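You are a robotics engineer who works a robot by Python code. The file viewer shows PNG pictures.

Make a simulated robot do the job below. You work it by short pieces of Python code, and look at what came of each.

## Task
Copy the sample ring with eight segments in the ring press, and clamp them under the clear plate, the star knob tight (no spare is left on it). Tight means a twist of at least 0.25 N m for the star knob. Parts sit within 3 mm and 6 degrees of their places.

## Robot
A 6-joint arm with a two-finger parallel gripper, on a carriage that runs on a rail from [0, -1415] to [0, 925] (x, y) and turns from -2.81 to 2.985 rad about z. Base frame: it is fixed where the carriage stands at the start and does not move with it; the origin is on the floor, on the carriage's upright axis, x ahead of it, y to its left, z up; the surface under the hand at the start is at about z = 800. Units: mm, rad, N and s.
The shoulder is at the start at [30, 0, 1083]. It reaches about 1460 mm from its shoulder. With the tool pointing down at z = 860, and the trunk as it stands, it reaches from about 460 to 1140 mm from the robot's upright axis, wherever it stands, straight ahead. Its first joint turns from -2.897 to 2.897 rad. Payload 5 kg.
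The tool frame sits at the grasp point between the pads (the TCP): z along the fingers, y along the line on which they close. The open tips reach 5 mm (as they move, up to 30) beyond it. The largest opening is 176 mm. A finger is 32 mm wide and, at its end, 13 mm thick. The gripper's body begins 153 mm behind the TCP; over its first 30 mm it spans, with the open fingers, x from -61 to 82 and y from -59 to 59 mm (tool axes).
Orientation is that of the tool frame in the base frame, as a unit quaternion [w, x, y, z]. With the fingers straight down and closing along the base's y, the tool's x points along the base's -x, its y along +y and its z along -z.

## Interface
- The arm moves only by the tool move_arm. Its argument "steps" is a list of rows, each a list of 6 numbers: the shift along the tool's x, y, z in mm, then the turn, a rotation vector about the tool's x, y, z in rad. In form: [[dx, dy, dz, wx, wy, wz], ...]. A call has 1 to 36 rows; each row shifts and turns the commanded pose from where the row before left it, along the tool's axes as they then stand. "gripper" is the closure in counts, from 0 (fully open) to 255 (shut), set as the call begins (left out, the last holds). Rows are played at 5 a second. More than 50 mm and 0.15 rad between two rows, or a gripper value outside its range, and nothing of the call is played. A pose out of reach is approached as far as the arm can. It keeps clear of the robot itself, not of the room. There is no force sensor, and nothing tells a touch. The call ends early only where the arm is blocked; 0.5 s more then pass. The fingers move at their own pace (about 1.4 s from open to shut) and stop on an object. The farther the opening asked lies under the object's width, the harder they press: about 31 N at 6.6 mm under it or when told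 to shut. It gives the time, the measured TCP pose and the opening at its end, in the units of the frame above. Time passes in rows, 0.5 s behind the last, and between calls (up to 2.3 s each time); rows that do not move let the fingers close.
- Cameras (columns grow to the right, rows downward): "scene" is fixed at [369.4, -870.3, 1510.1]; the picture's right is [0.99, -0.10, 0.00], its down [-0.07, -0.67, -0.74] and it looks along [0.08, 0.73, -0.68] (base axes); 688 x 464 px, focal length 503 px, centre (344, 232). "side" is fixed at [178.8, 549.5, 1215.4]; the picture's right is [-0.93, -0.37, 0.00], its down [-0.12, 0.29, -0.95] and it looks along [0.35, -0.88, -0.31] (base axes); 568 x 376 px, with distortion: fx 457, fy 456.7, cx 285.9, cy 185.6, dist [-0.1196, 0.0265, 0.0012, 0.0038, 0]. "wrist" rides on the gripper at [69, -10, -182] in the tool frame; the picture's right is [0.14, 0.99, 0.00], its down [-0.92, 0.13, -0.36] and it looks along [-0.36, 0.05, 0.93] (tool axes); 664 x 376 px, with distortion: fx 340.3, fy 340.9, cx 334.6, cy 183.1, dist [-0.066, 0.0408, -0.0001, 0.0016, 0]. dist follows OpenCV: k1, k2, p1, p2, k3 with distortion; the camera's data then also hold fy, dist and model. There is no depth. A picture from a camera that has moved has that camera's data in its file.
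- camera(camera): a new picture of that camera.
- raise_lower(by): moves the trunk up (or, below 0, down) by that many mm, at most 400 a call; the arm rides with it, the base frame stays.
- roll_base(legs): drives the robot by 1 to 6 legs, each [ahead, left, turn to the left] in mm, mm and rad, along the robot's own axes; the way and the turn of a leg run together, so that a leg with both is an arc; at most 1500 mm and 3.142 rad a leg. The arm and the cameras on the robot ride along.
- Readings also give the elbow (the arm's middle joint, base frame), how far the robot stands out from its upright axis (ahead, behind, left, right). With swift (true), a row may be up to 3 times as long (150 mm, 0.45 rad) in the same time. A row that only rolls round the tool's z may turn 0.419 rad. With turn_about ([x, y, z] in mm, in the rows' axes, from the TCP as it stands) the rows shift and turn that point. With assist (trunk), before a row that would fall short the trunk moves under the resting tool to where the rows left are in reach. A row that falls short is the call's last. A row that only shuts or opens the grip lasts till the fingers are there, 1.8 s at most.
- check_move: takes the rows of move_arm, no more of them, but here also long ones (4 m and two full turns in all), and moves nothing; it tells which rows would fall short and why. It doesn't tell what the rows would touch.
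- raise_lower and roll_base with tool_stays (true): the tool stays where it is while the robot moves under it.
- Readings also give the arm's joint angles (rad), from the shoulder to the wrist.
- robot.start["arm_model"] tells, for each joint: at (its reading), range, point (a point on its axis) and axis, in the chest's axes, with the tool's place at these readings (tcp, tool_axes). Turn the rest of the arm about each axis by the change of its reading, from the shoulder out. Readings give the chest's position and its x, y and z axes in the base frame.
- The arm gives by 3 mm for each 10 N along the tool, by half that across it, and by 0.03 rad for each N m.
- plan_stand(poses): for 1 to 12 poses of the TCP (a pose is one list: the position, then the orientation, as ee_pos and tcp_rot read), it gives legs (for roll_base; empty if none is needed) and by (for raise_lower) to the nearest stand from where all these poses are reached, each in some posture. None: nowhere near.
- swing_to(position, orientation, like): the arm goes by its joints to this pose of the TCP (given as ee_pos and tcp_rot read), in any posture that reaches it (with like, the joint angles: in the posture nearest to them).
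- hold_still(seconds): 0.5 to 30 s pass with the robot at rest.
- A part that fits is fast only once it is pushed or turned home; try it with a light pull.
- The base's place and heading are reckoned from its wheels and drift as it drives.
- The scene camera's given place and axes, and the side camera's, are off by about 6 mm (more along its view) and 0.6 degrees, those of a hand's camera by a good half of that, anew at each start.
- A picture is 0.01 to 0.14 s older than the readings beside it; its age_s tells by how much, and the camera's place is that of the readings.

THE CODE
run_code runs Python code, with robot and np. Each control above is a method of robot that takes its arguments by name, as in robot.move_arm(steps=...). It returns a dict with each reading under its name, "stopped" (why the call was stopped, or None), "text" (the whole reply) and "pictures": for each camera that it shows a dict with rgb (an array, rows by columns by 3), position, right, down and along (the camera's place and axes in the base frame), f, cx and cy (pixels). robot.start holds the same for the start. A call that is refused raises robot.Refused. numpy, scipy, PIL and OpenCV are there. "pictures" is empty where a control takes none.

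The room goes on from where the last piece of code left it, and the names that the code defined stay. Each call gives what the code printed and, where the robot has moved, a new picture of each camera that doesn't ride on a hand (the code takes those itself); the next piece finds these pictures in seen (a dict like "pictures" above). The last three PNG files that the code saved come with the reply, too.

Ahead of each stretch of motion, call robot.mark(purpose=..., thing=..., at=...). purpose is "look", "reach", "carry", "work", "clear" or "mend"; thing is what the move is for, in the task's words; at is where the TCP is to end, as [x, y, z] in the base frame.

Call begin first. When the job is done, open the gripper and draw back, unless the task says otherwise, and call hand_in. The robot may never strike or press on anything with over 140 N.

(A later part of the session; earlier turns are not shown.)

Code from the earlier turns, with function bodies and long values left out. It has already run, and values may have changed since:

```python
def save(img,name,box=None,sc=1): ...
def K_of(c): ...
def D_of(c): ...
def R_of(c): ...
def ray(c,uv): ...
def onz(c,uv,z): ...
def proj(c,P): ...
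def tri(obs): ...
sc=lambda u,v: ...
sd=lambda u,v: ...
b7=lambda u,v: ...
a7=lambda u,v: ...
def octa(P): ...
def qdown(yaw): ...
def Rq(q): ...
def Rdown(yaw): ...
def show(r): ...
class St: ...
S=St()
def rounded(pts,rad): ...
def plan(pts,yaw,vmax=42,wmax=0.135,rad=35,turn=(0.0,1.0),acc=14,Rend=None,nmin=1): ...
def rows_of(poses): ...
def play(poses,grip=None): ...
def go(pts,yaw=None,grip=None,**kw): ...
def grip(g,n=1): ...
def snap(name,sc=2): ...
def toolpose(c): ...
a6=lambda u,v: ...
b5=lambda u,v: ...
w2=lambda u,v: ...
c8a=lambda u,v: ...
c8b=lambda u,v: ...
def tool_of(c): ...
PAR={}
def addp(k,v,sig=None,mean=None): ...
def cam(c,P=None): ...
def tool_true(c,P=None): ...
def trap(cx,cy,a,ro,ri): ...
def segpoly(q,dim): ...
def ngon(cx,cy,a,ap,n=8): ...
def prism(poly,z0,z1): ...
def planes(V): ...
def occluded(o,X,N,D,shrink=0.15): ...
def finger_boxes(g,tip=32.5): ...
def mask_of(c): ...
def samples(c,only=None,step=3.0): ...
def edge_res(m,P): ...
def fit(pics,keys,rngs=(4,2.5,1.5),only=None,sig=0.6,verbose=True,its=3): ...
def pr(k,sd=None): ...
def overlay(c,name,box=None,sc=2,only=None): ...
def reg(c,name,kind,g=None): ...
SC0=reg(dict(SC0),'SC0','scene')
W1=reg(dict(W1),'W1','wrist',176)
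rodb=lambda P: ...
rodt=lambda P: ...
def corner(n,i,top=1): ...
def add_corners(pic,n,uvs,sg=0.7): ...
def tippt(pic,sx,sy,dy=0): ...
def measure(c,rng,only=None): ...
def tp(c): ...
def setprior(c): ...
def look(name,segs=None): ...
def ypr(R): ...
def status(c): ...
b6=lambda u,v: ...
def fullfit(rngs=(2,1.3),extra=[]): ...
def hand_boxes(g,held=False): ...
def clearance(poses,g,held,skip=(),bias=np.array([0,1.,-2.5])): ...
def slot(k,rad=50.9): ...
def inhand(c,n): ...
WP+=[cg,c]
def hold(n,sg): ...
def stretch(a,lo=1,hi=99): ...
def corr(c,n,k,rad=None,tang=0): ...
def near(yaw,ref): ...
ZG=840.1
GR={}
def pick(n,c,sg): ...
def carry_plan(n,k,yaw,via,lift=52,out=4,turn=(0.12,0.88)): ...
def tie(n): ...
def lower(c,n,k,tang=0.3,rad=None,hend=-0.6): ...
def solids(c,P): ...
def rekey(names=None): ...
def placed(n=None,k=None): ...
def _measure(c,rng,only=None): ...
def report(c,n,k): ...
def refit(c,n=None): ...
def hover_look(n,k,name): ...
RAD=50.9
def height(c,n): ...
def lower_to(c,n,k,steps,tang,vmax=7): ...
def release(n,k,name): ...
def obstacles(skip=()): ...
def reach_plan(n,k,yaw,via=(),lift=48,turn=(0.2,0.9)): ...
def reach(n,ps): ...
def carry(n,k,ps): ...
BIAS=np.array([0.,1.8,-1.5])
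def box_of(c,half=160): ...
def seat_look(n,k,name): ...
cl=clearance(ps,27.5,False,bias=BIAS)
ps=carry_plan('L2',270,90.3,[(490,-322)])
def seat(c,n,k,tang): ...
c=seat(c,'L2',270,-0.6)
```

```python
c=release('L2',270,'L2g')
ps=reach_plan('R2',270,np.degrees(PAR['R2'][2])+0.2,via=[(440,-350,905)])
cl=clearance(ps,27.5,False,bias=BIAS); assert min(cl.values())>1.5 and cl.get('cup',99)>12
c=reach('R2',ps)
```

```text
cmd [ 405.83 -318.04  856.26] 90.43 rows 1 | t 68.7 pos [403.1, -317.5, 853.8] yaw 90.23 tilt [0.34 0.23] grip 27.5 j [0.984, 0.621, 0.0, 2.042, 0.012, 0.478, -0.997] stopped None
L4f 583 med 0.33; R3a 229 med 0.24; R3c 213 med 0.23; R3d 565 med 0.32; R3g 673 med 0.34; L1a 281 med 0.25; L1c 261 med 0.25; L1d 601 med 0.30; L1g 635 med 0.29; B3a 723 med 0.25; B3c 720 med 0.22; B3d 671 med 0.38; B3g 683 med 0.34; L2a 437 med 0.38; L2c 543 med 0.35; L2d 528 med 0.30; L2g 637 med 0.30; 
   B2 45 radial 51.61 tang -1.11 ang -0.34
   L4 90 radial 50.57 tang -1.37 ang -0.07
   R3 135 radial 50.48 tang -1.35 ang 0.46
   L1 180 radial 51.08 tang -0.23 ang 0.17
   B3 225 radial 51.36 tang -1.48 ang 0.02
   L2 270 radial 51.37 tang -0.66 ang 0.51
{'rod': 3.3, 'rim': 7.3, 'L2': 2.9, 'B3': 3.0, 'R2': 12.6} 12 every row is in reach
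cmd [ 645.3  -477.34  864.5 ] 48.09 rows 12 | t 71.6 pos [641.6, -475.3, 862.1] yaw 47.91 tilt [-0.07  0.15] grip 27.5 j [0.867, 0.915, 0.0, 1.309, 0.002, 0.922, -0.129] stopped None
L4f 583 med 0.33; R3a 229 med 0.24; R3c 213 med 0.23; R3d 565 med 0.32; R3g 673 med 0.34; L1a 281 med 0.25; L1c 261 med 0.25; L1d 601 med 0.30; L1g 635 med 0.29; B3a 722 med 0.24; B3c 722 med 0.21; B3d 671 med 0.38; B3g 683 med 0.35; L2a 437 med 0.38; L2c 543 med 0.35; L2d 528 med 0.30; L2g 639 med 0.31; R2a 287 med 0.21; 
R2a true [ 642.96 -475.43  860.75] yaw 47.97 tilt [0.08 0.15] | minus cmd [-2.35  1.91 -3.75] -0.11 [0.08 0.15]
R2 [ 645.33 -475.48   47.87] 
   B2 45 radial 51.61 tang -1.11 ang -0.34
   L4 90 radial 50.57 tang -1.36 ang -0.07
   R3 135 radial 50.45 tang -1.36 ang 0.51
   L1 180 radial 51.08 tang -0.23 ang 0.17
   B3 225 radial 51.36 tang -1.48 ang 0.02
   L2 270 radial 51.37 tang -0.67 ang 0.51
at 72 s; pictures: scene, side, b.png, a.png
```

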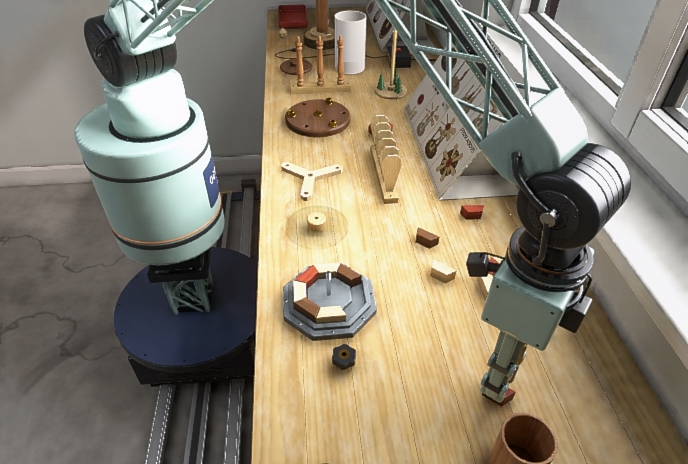

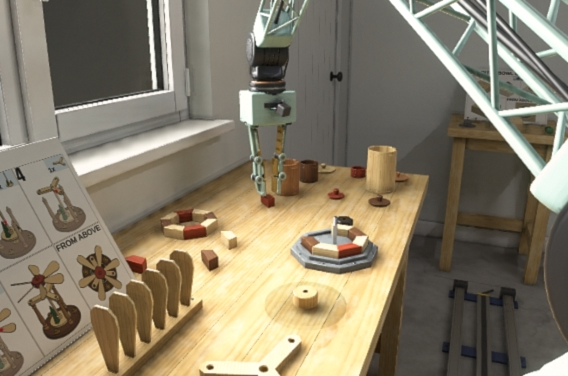

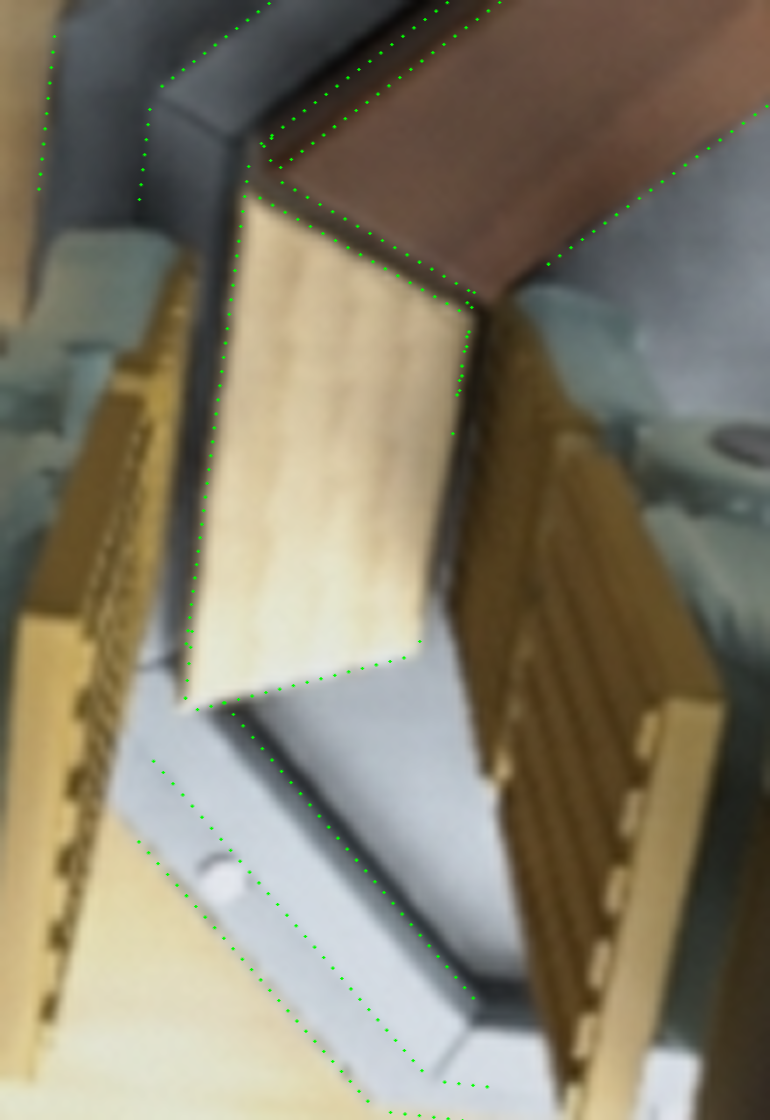

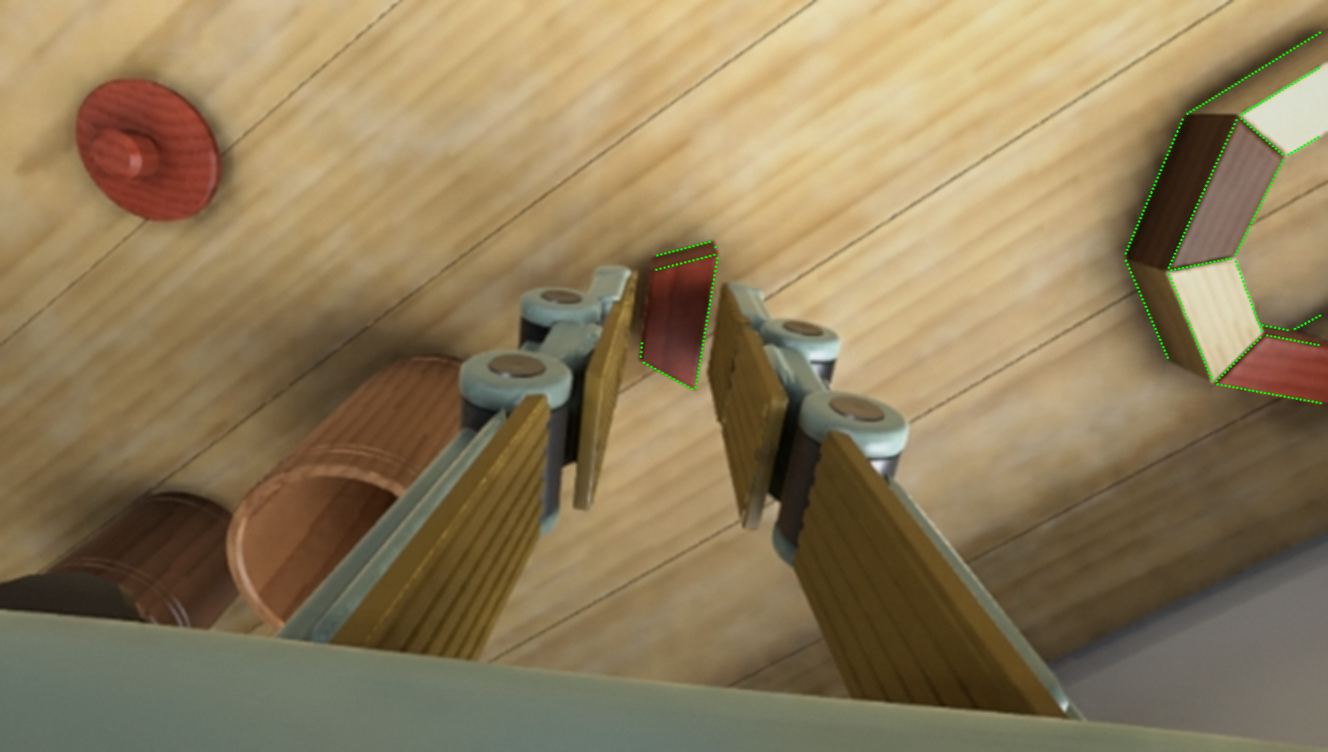

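```python
def pick(n,c,sg,xo=0.):
    p,R=tool_true(c); q=PAR[n]; y=ypr(R)[0]; want=near(np.degrees(q[2])+(0 if sg>0 else 180),y)
    bnow=(p-c['cmd'][0])[:2]; adj=-(np.array([-0.6,1.6])-bnow)*0.5
    d=np.r_[q[:2]-p[:2]-xo*R[:2,0]+adj,ZG-p[2]]; p0=S.p.copy(); print('pick corr',d,'%.2f'%(want-y))
    go([p0+[d[0],d[1],-6],p0+d],np.degrees(S.yaw)+want-y,vmax=12,rad=3,turn=(0,.4))
    grip(238); hold(n,sg); g=look(n+'c'); g['flip']=S.flip
    fit([g],['e_'+g['name'],'h_'+n],rngs=(3,2,1.3)); status(g); pr('h_'+n); GR[n]=g; WP.append(g); return g
g=pick('R2',c,1,xo=-0.8)
assert 20<S.r['grip_width']<23
ps=carry_plan('R2',315,-44.9,[],turn=(0.15,0.85))
c=carry('R2',315,ps)
overlay(c,'a.png',box_of(c),4);
```

```text
pick corr [  0.9    0.64 -20.65] -0.10
cmd [ 646.21 -476.7   843.85] 47.99 rows 3 | t 72.6 pos [645.1, -477.1, 840.9] yaw 47.91 tilt [0.08 0.21] grip 27.5 j [0.866, 0.934, 0.0, 1.312, 0.003, 0.897, -0.129] stopped None
cmd [ 646.21 -476.7   843.85] 47.99 rows 1 | t 73.4 pos [645.0, -477.1, 841.2] yaw 47.91 tilt [0.04 0.11] grip 21.3 j [0.866, 0.932, 0.0, 1.314, 0.003, 0.897, -0.129] stopped None
R2c 223 med 0.26; 
R2c true [ 644.66 -475.69  841.62] yaw 47.96 tilt [0.15 0.13] | minus cmd [-1.54  1.01 -2.22] -0.03 [0.15 0.13]
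h_R2 [ 0.19 -0.01 21.41  0.02  0.02 -0.1 ] 
{'rod': 12.6, 'L2': 5.9} 17 every row is in reach
cmd [ 444.61 -305.78  882.7 ] -44.90 rows 17 | t 77.2 pos [442.9, -303.9, 879.0] yaw -45.08 tilt [-0.13  0.32] grip 21.3 j [0.925, 0.602, 0.0, 2.002, 0.003, 0.543, 1.435] stopped None
L4f 583 med 0.31; R3a 229 med 0.24; R3c 213 med 0.23; R3d 565 med 0.32; R3g 673 med 0.34; L1a 281 med 0.25; L1c 261 med 0.25; L1d 605 med 0.31; L1g 636 med 0.31; B3a 724 med 0.24; B3c 722 med 0.21; B3d 669 med 0.37; B3g 679 med 0.34; L2a 437 med 0.38; L2c 543 med 0.35; L2d 529 med 0.30; L2g 637 med 0.31; R2a 287 med 0.21; R2c 219 med 0.26; R2d 598 med 0.18; 
R2d true [ 443.55 -303.74  878.57] yaw -45.06 tilt [-0.04  0.24] | minus cmd [-1.07  2.04 -4.13] -0.16 [-0.04  0.24]
h_R2 [-0.11 -0.05 22.43  0.06  0.06  0.02] 
R2 radial 53.74 tang -0.56 ang -0.21 above floor 22.74 lean r,t [ 0.26 -0.2 ]
   B2 45 radial 51.60 tang -1.62 ang -0.31
   L4 90 radial 50.54 tang -1.35 ang -0.09
   R3 135 radial 50.49 tang -1.34 ang 0.37
   L1 180 radial 51.07 tang -0.24 ang 0.15
   B3 225 radial 51.35 tang -1.49 ang 0.02
   L2 270 radial 51.35 tang -0.67 ang 0.54
at 77 s; pictures: scene, side, a.png
```

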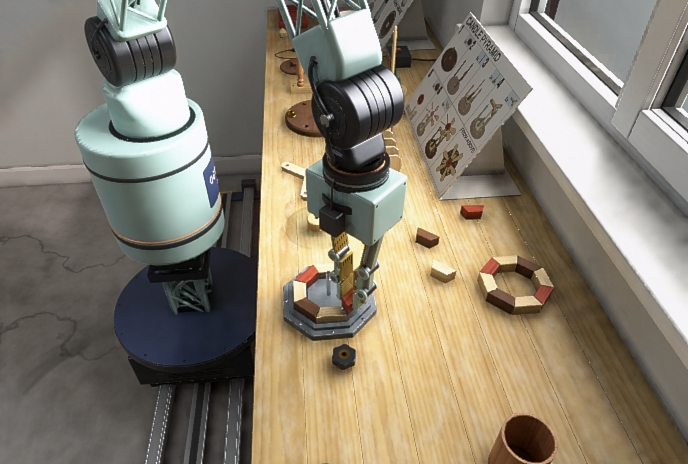

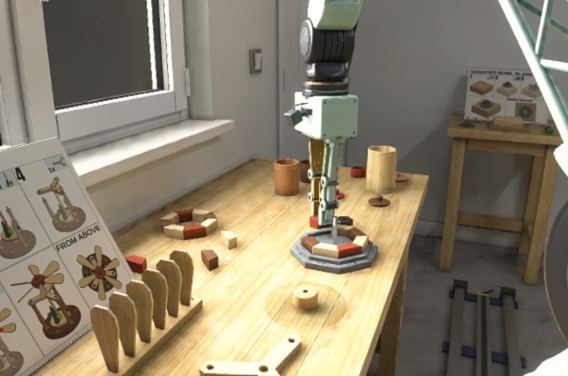

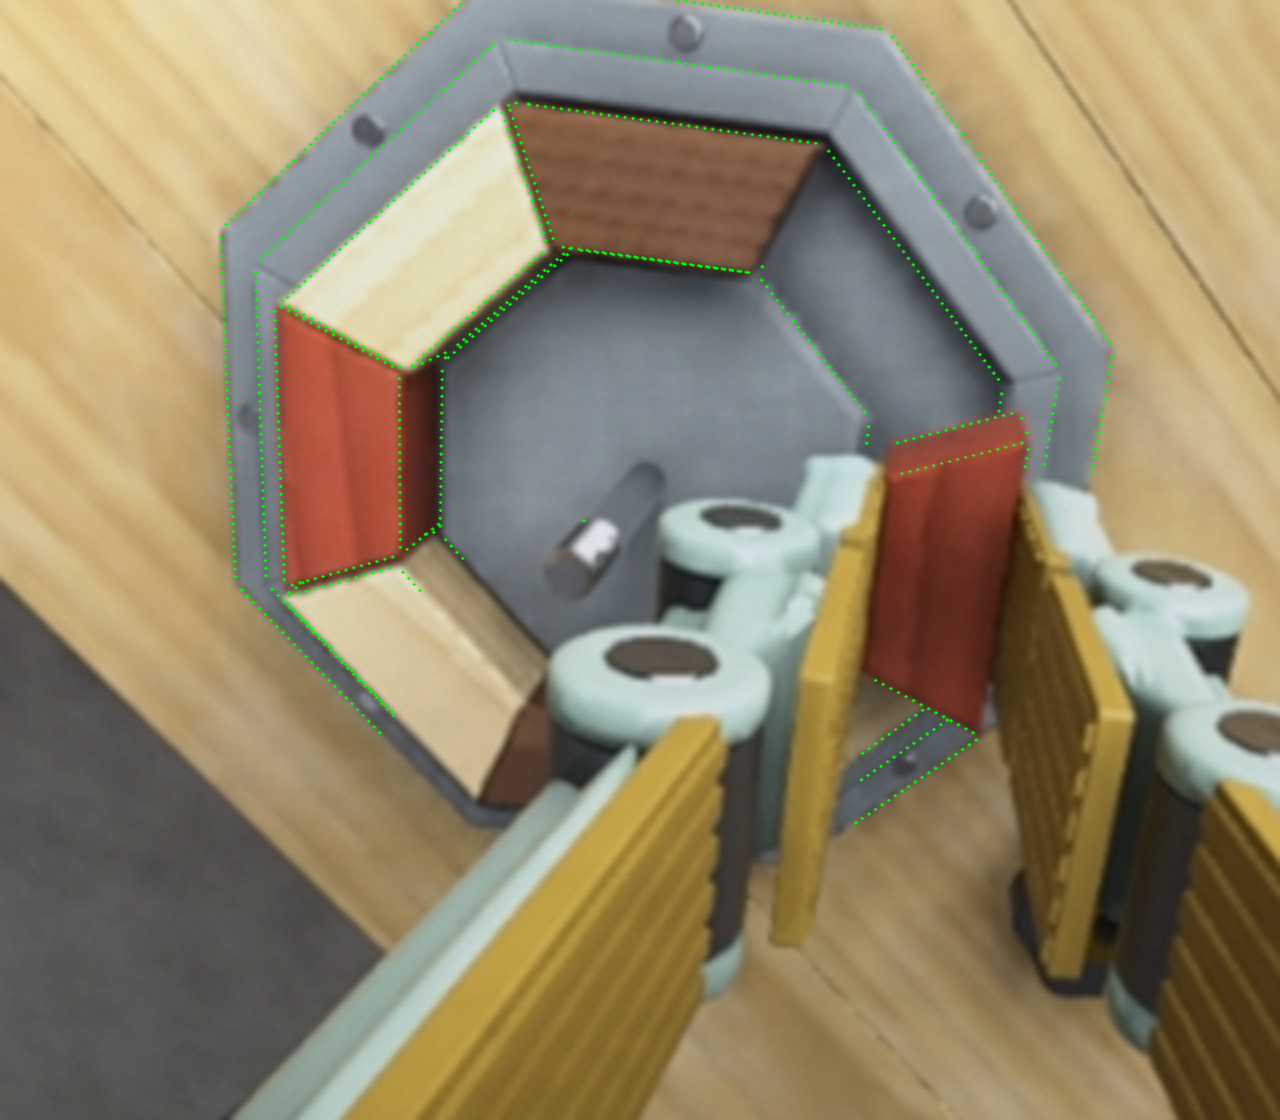

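```python
RAD=51.1
c=seat(c,'R2',315,-0.8)
```

```text
cmd [ 443.29 -305.39  871.96] -44.75 rows 3 | t 78.1 pos [443.6, -302.4, 869.9] yaw -45.08 tilt [0.02 0.26] grip 21.3 j [0.925, 0.613, 0.0, 2.009, 0.005, 0.524, 1.433] stopped None
R2e 624 med 0.17; 
R2e true [ 443.06 -303.56  869.13] yaw -45.04 tilt [0.11 0.18] | minus cmd [-0.23  1.83 -2.83] -0.28 [0.11 0.18]
R2 radial 53.39 tang -0.71 ang -0.19 above floor 13.30 lean r,t [ 0.11 -0.27]
cmd [ 441.61 -303.84  858.36] -44.57 rows 4 | t 79.4 pos [440.8, -302.3, 856.9] yaw -45.08 tilt [0.02 0.26] grip 21.3 j [0.927, 0.628, 0.0, 2.019, 0.005, 0.499, 1.429] stopped None
R2f 652 med 0.21; 
R2f true [ 440.62 -302.29  857.03] yaw -45.08 tilt [0.16 0.18] | minus cmd [-0.99  1.54 -1.33] -0.52 [0.16 0.18]
R2 radial 50.79 tang -1.51 ang -0.23 above floor 1.20 lean r,t [ 0.08 -0.3 ]
at 79 s; pictures: scene, side, a.png
```

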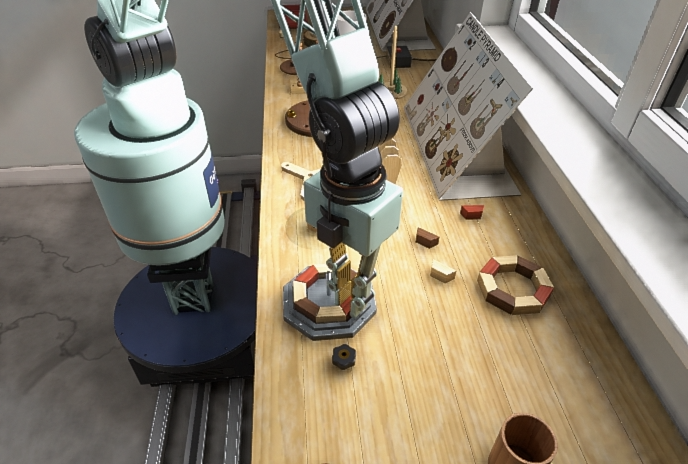

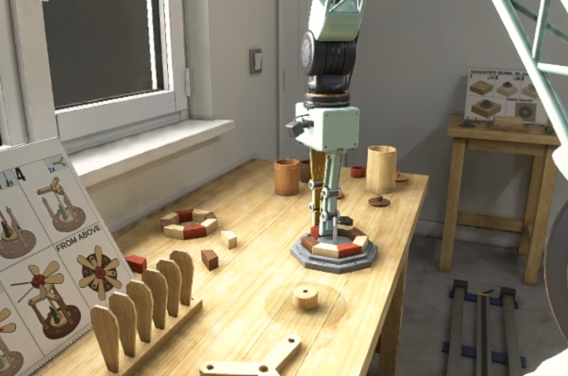

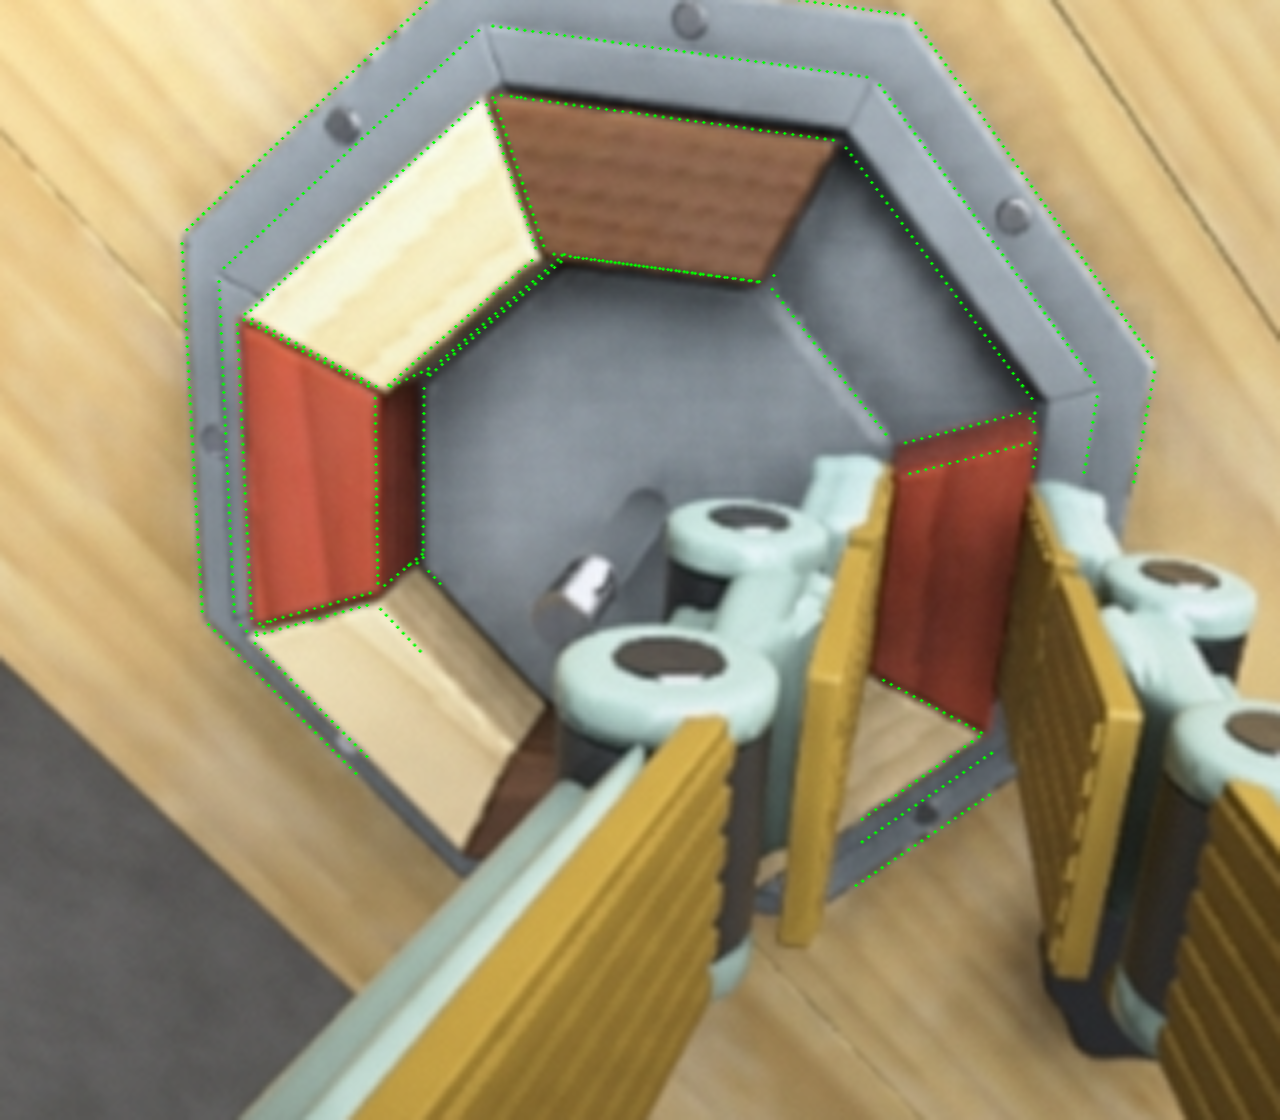

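```python
c=release('R2',315,'R2g')
ps=reach_plan('L3',315,np.degrees(PAR['L3'][2])+0.2,via=[(490,-300,905)],turn=(0.22,0.9))
cl=clearance(ps,27.5,False,bias=BIAS); assert min(cl.values())>1.5 and cl.get('cup',99)>12
c=reach('L3',ps)
```

```text
cmd [ 441.61 -303.84  858.36] -44.57 rows 1 | t 80.2 pos [440.9, -302.4, 856.8] yaw -44.61 tilt [-0.03  0.36] grip 27.9 j [0.927, 0.628, 0.0, 2.018, 0.005, 0.501, 1.422] stopped None
L4f 583 med 0.31; R3a 229 med 0.24; R3c 213 med 0.23; R3d 565 med 0.32; R3g 673 med 0.34; L1a 281 med 0.25; L1c 261 med 0.25; L1d 605 med 0.31; L1g 636 med 0.30; B3a 724 med 0.24; B3c 722 med 0.21; B3d 671 med 0.37; B3g 682 med 0.33; L2a 437 med 0.38; L2c 543 med 0.35; L2d 528 med 0.31; L2g 638 med 0.31; R2a 287 med 0.21; R2c 219 med 0.26; R2d 598 med 0.18; R2g 699 med 0.20; 
   B2 45 radial 51.59 tang -1.70 ang -0.28
   L4 90 radial 50.53 tang -1.36 ang -0.06
   R3 135 radial 50.48 tang -1.34 ang 0.20
   L1 180 radial 51.05 tang -0.24 ang 0.06
   B3 225 radial 51.34 tang -1.49 ang 0.01
   L2 270 radial 51.25 tang -1.08 ang 0.06
   R2 315 radial 50.60 tang -1.18 ang 0.20
{'rod': 3.6, 'rim': 9.4, 'L2': 2.1, 'L3': 12.6, 'R2': 2.2} 17 every row is in reach
cmd [ 621.9 -224.4  864.5] 48.01 rows 17 | t 84.1 pos [621.2, -224.0, 863.4] yaw 47.55 tilt [ 0.02 -0.26] grip 27.9 j [0.668, 0.686, 0.0, 1.85, -0.002, 0.606, 0.077] stopped None
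L4f 583 med 0.31; R3a 229 med 0.24; R3c 213 med 0.23; R3d 565 med 0.32; R3g 673 med 0.34; L1a 281 med 0.25; L1c 261 med 0.25; L1d 606 med 0.31; L1g 636 med 0.30; B3a 725 med 0.24; B3c 722 med 0.21; B3d 671 med 0.37; B3g 680 med 0.33; L2a 437 med 0.38; L2c 543 med 0.35; L2d 528 med 0.30; L2g 638 med 0.31; R2a 287 med 0.21; R2c 219 med 0.26; R2d 599 med 0.18; R2g 684 med 0.20; L3a 528 med 0.21; 
L3a true [ 621.52 -223.69  862.84] yaw 47.59 tilt [ 0.01 -0.03] | minus cmd [-0.38  0.72 -1.66] -0.42 [ 0.01 -0.03]
L3 [ 621.93 -222.64   48.02] 
   B2 45 radial 51.58 tang -1.72 ang -0.28
   L4 90 radial 50.52 tang -1.36 ang -0.07
   R3 135 radial 50.47 tang -1.34 ang 0.20
   L1 180 radial 51.05 tang -0.24 ang 0.07
   B3 225 radial 51.35 tang -1.49 ang 0.01
   L2 270 radial 51.28 tang -1.07 ang 0.06
   R2 315 radial 50.66 tang -1.15 ang -0.12
at 84 s; pictures: scene, side, b.png, a.png
```

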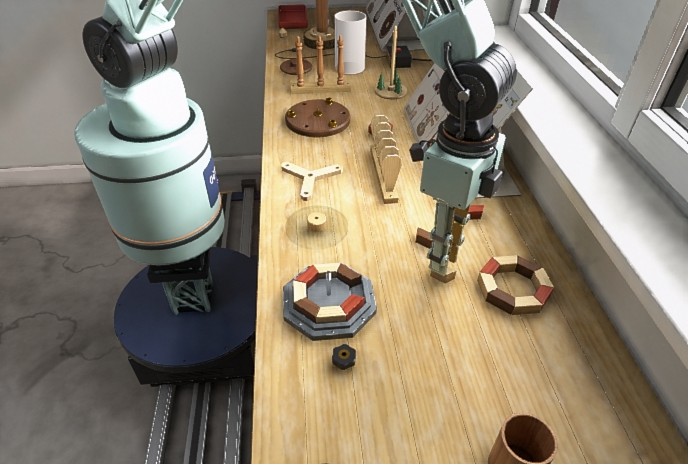

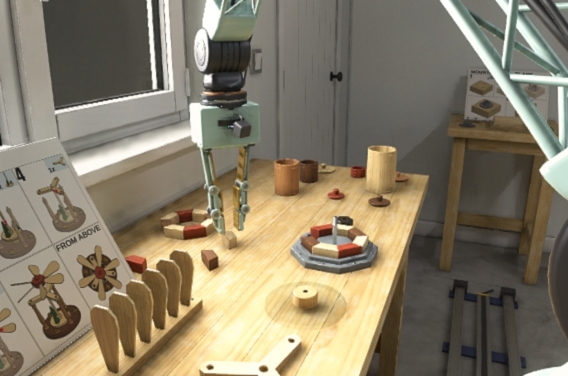

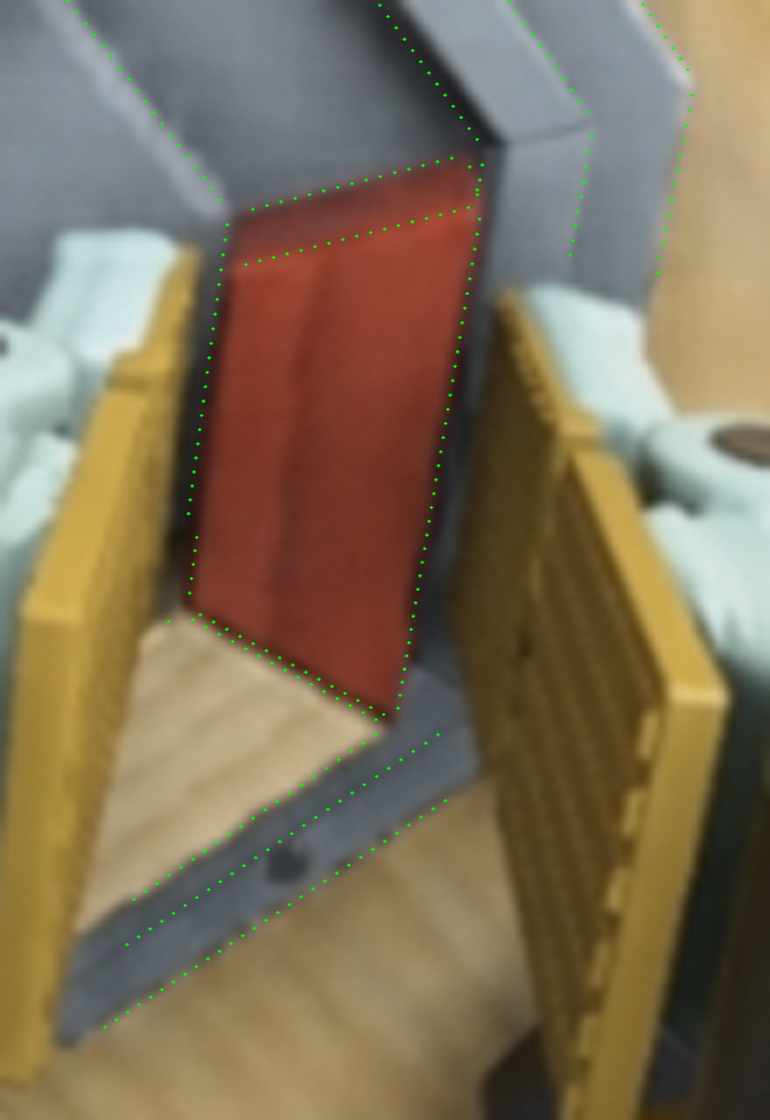

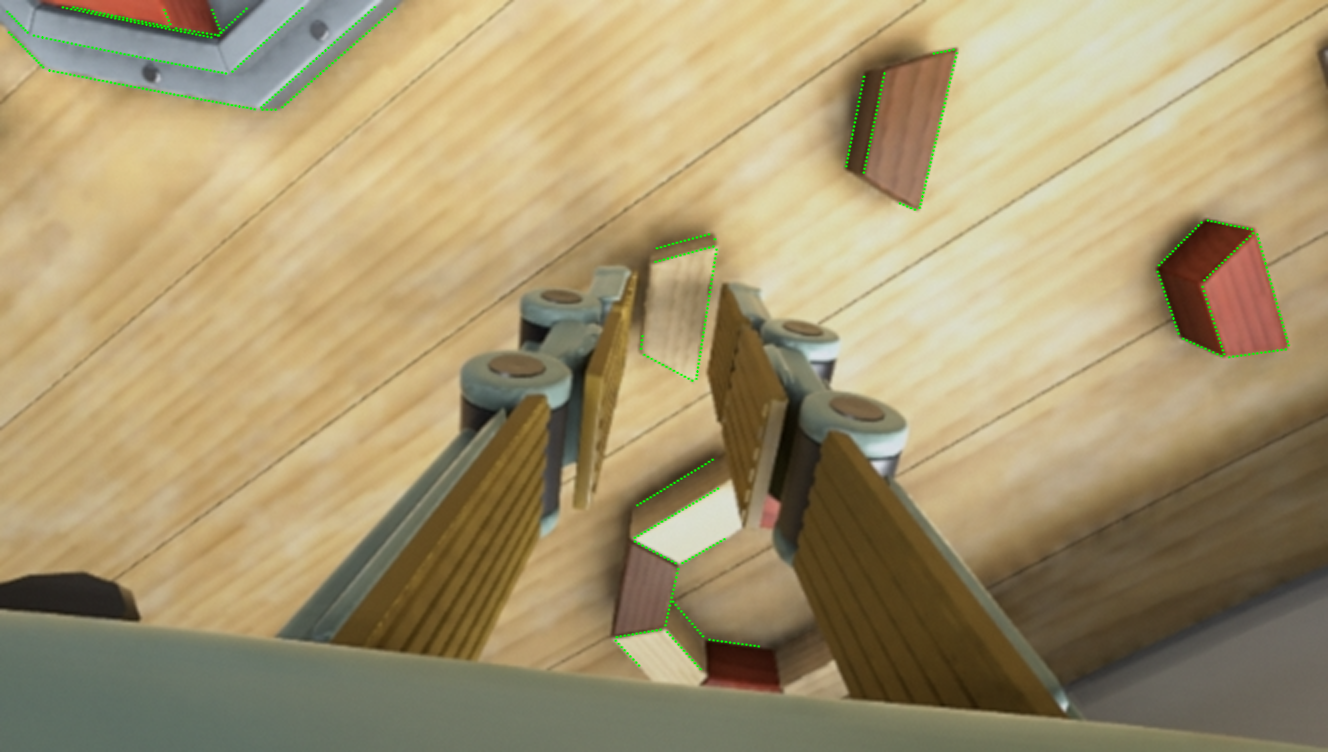

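```python
g=pick('L3',c,1,xo=-0.5)
assert 20<S.r['grip_width']<23
BIAS=np.array([-0.8,1.8,-2.5])
ps=carry_plan('L3',0,0.3,[],out=4.5,turn=(0.15,0.85))
c=carry('L3',0,ps)
overlay(c,'a.png',box_of(c),4);
```

```text
pick corr [  0.14   0.94 -22.74] 0.43
cmd [ 622.04 -223.46  841.76] 48.44 rows 3 | t 85.2 pos [621.8, -222.5, 839.5] yaw 48.06 tilt [0.15 0.07] grip 27.9 j [0.667, 0.714, 0.0, 1.859, -0.002, 0.569, 0.07] stopped None
cmd [ 622.04 -223.46  841.76] 48.44 rows 1 | t 85.7 pos [621.0, -221.8, 840.2] yaw 48.06 tilt [0.15 0.07] grip 21.4 j [0.667, 0.714, 0.0, 1.859, 0.0, 0.565, 0.07] stopped None
L3c 419 med 0.20; 
L3c true [ 621.69 -222.68  839.17] yaw 48.05 tilt [ 0.12 -0.1 ] | minus cmd [-0.36  0.79 -2.58] -0.40 [ 0.12 -0.1 ]
h_L3 [-0.38  0.34 21.12  0.01  0.03 -0.2 ] 
{'rod': 13.3, 'B2': 5.9, 'R2': 5.9} 11 every row is in reach
cmd [ 462.11 -266.92  883.7 ] 0.30 rows 11 | t 88.4 pos [460.8, -265.0, 883.2] yaw 0.00 tilt [-0.08  0.41] grip 21.4 j [0.869, 0.579, 0.0, 2.042, 0.005, 0.527, 0.702] stopped None
L4f 583 med 0.31; R3a 229 med 0.24; R3c 213 med 0.23; R3d 565 med 0.32; R3g 673 med 0.34; L1a 281 med 0.25; L1c 261 med 0.25; L1d 603 med 0.31; L1g 634 med 0.30; B3a 724 med 0.25; B3c 723 med 0.21; B3d 670 med 0.37; B3g 677 med 0.34; L2a 437 med 0.38; L2c 543 med 0.35; L2d 529 med 0.31; L2g 638 med 0.32; R2a 287 med 0.21; R2c 219 med 0.26; R2d 600 med 0.18; R2g 684 med 0.20; L3a 528 med 0.21; L3c 414 med 0.20; L3d 815 med 0.34; 
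L3d true [ 461.25 -265.43  882.82] yaw -0.02 tilt [-0.19  0.42] | minus cmd [-0.85  1.49 -0.88] -0.32 [-0.19  0.42]
h_L3 [ 0.06  0.05 20.01  0.01 -0.    0.02] 
L3 radial 55.45 tang 0.07 ang -0.17 above floor 29.42 lean r,t [ 0.2  -0.41]
   B2 45 radial 51.60 tang -1.68 ang -0.25
   L4 90 radial 50.51 tang -1.35 ang -0.08
   R3 135 radial 50.52 tang -1.33 ang 0.21
   L1 180 radial 51.03 tang -0.27 ang 0.09
   B3 225 radial 51.35 tang -1.49 ang 0.03
   L2 270 radial 51.28 tang -1.08 ang 0.05
   R2 315 radial 50.64 tang -1.17 ang -0.22
at 88 s; pictures: scene, side, a.png
```

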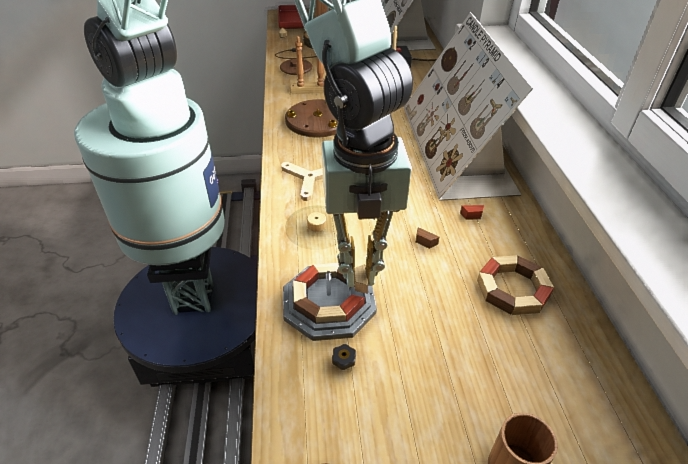

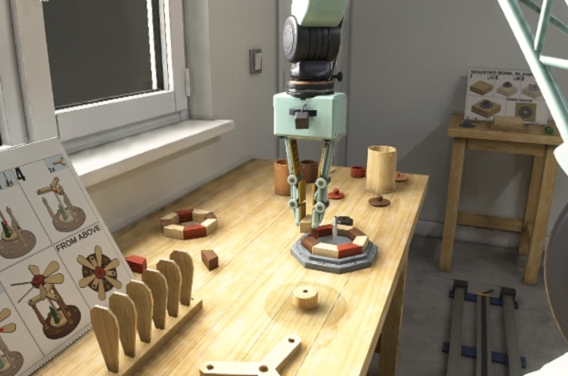

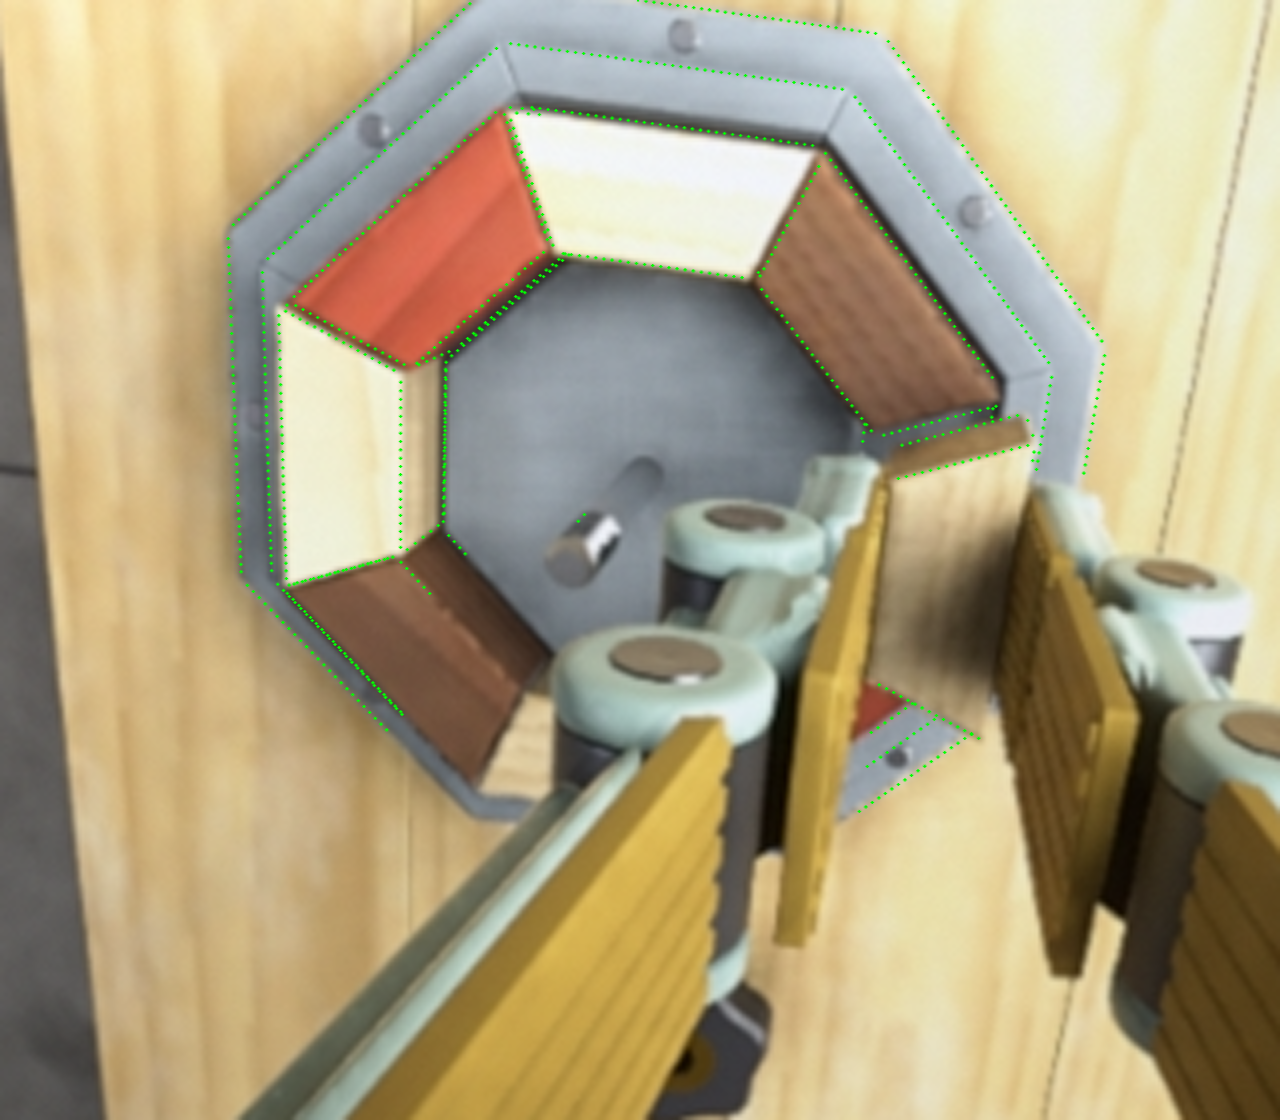

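```python
RAD=51.2
c=seat(c,'L3',0,-0.9)
save(c['rgb'],'b.png',(290,100,400,260),7)
```

```text
cmd [ 459.33 -268.22  866.28] 0.42 rows 4 | t 89.6 pos [457.4, -266.8, 864.0] yaw 0.00 tilt [-0.08  0.41] grip 21.4 j [0.874, 0.604, 0.0, 2.053, 0.007, 0.492, 0.695] stopped None
L3e 783 med 0.35; 
L3e true [ 458.33 -267.04  863.87] yaw -0.08 tilt [-0.1   0.48] | minus cmd [-1.    1.18 -2.41] -0.50 [-0.1   0.48]
L3 radial 52.60 tang -1.49 ang -0.23 above floor 10.46 lean r,t [ 0.11 -0.47]
cmd [ 457.94 -267.63  855.52] 0.65 rows 3 | t 90.3 pos [457.4, -266.7, 859.9] yaw 0.40 tilt [-0.24 -0.57] grip 21.4 j [0.869, 0.609, 0.0, 2.065, -0.019, 0.463, 0.716] stopped None
L3f 752 med 0.33; 
L3f true [ 457.25 -266.29  858.06] yaw 0.28 tilt [-0.21 -0.43] | minus cmd [-0.69  1.34  2.55] -0.37 [-0.21 -0.43]
L3 radial 51.43 tang -1.42 ang 0.13 above floor 4.66 lean r,t [0.22 0.43]
at 90 s; pictures: scene, side, a.png, b.png
```

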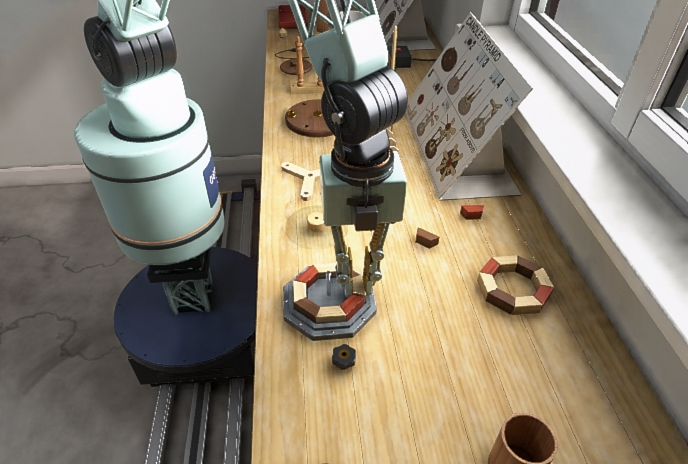

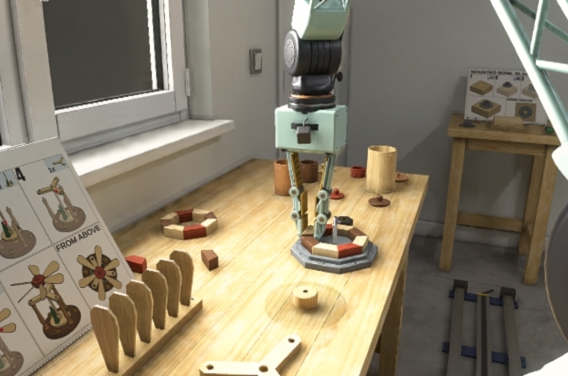

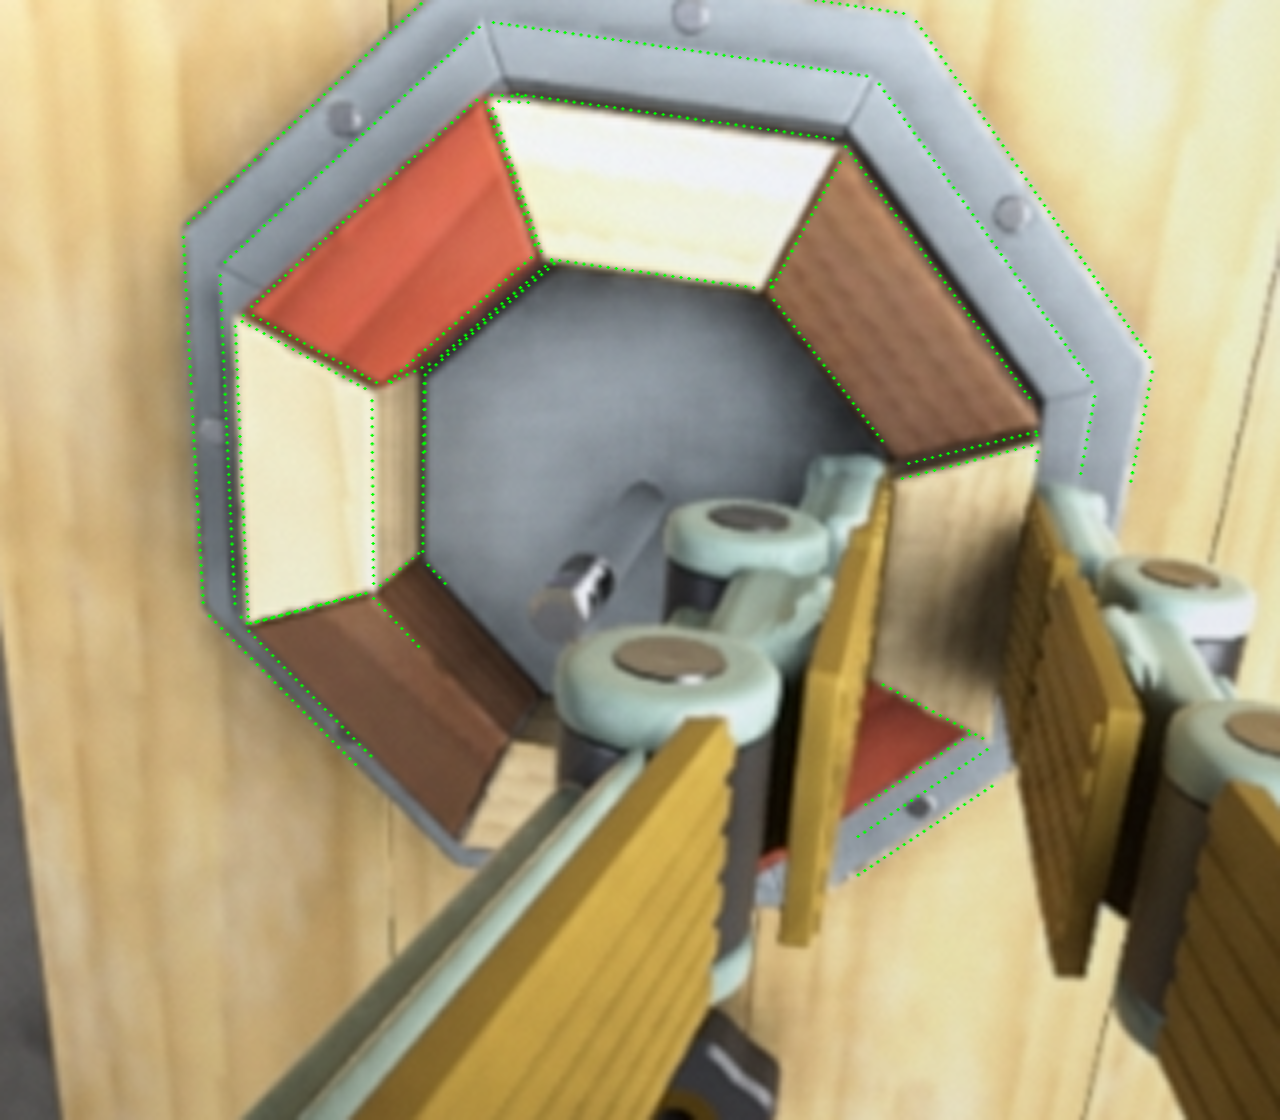

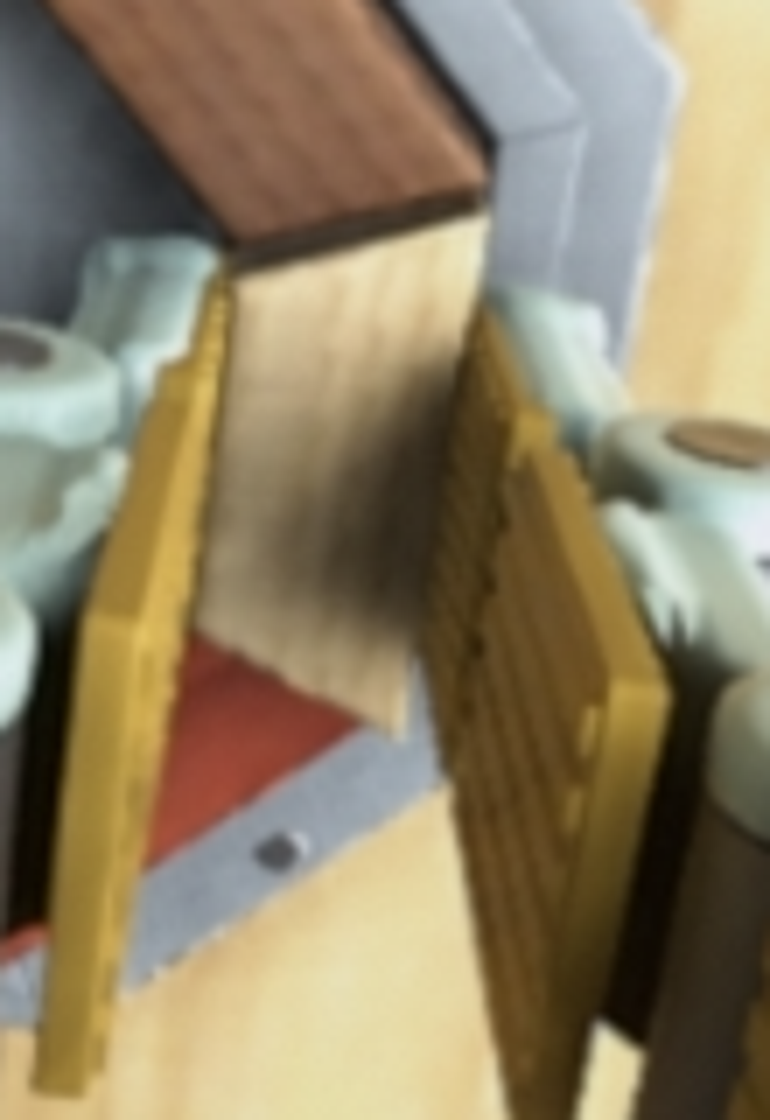

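```python
robot.mark(purpose='mend',thing='light segment',at=[*map(float,slot(0,50.6)[:2]),854])
p0=S.p.copy()
r=go([p0+[-0.4,0.3,4.8],p0+[-0.9,0.6,4.8],p0+[-0.9,0.6,0]],vmax=3,rad=0.3)
c=seat_look('L3',0,'L3f2')
save(c['rgb'],'b.png',(290,100,400,260),7)
```

```text
cmd [ 457.04 -267.03  855.52] 0.65 rows 4 | t 91.4 pos [456.3, -266.1, 853.5] yaw 0.49 tilt [-0.08  0.24] grip 21.4 j [0.874, 0.614, 0.0, 2.063, 0.005, 0.466, 0.688] stopped None
L3f2 771 med 0.32; 
L3f2 true [ 456.89 -266.07  853.46] yaw 0.38 tilt [0.01 0.22] | minus cmd [-0.15  0.96 -2.06] -0.27 [0.01 0.22]
L3 radial 51.24 tang -0.71 ang 0.24 above floor 0.06 lean r,t [-0.   -0.22]
at 91 s; pictures: scene, side, a.png, b.png
```

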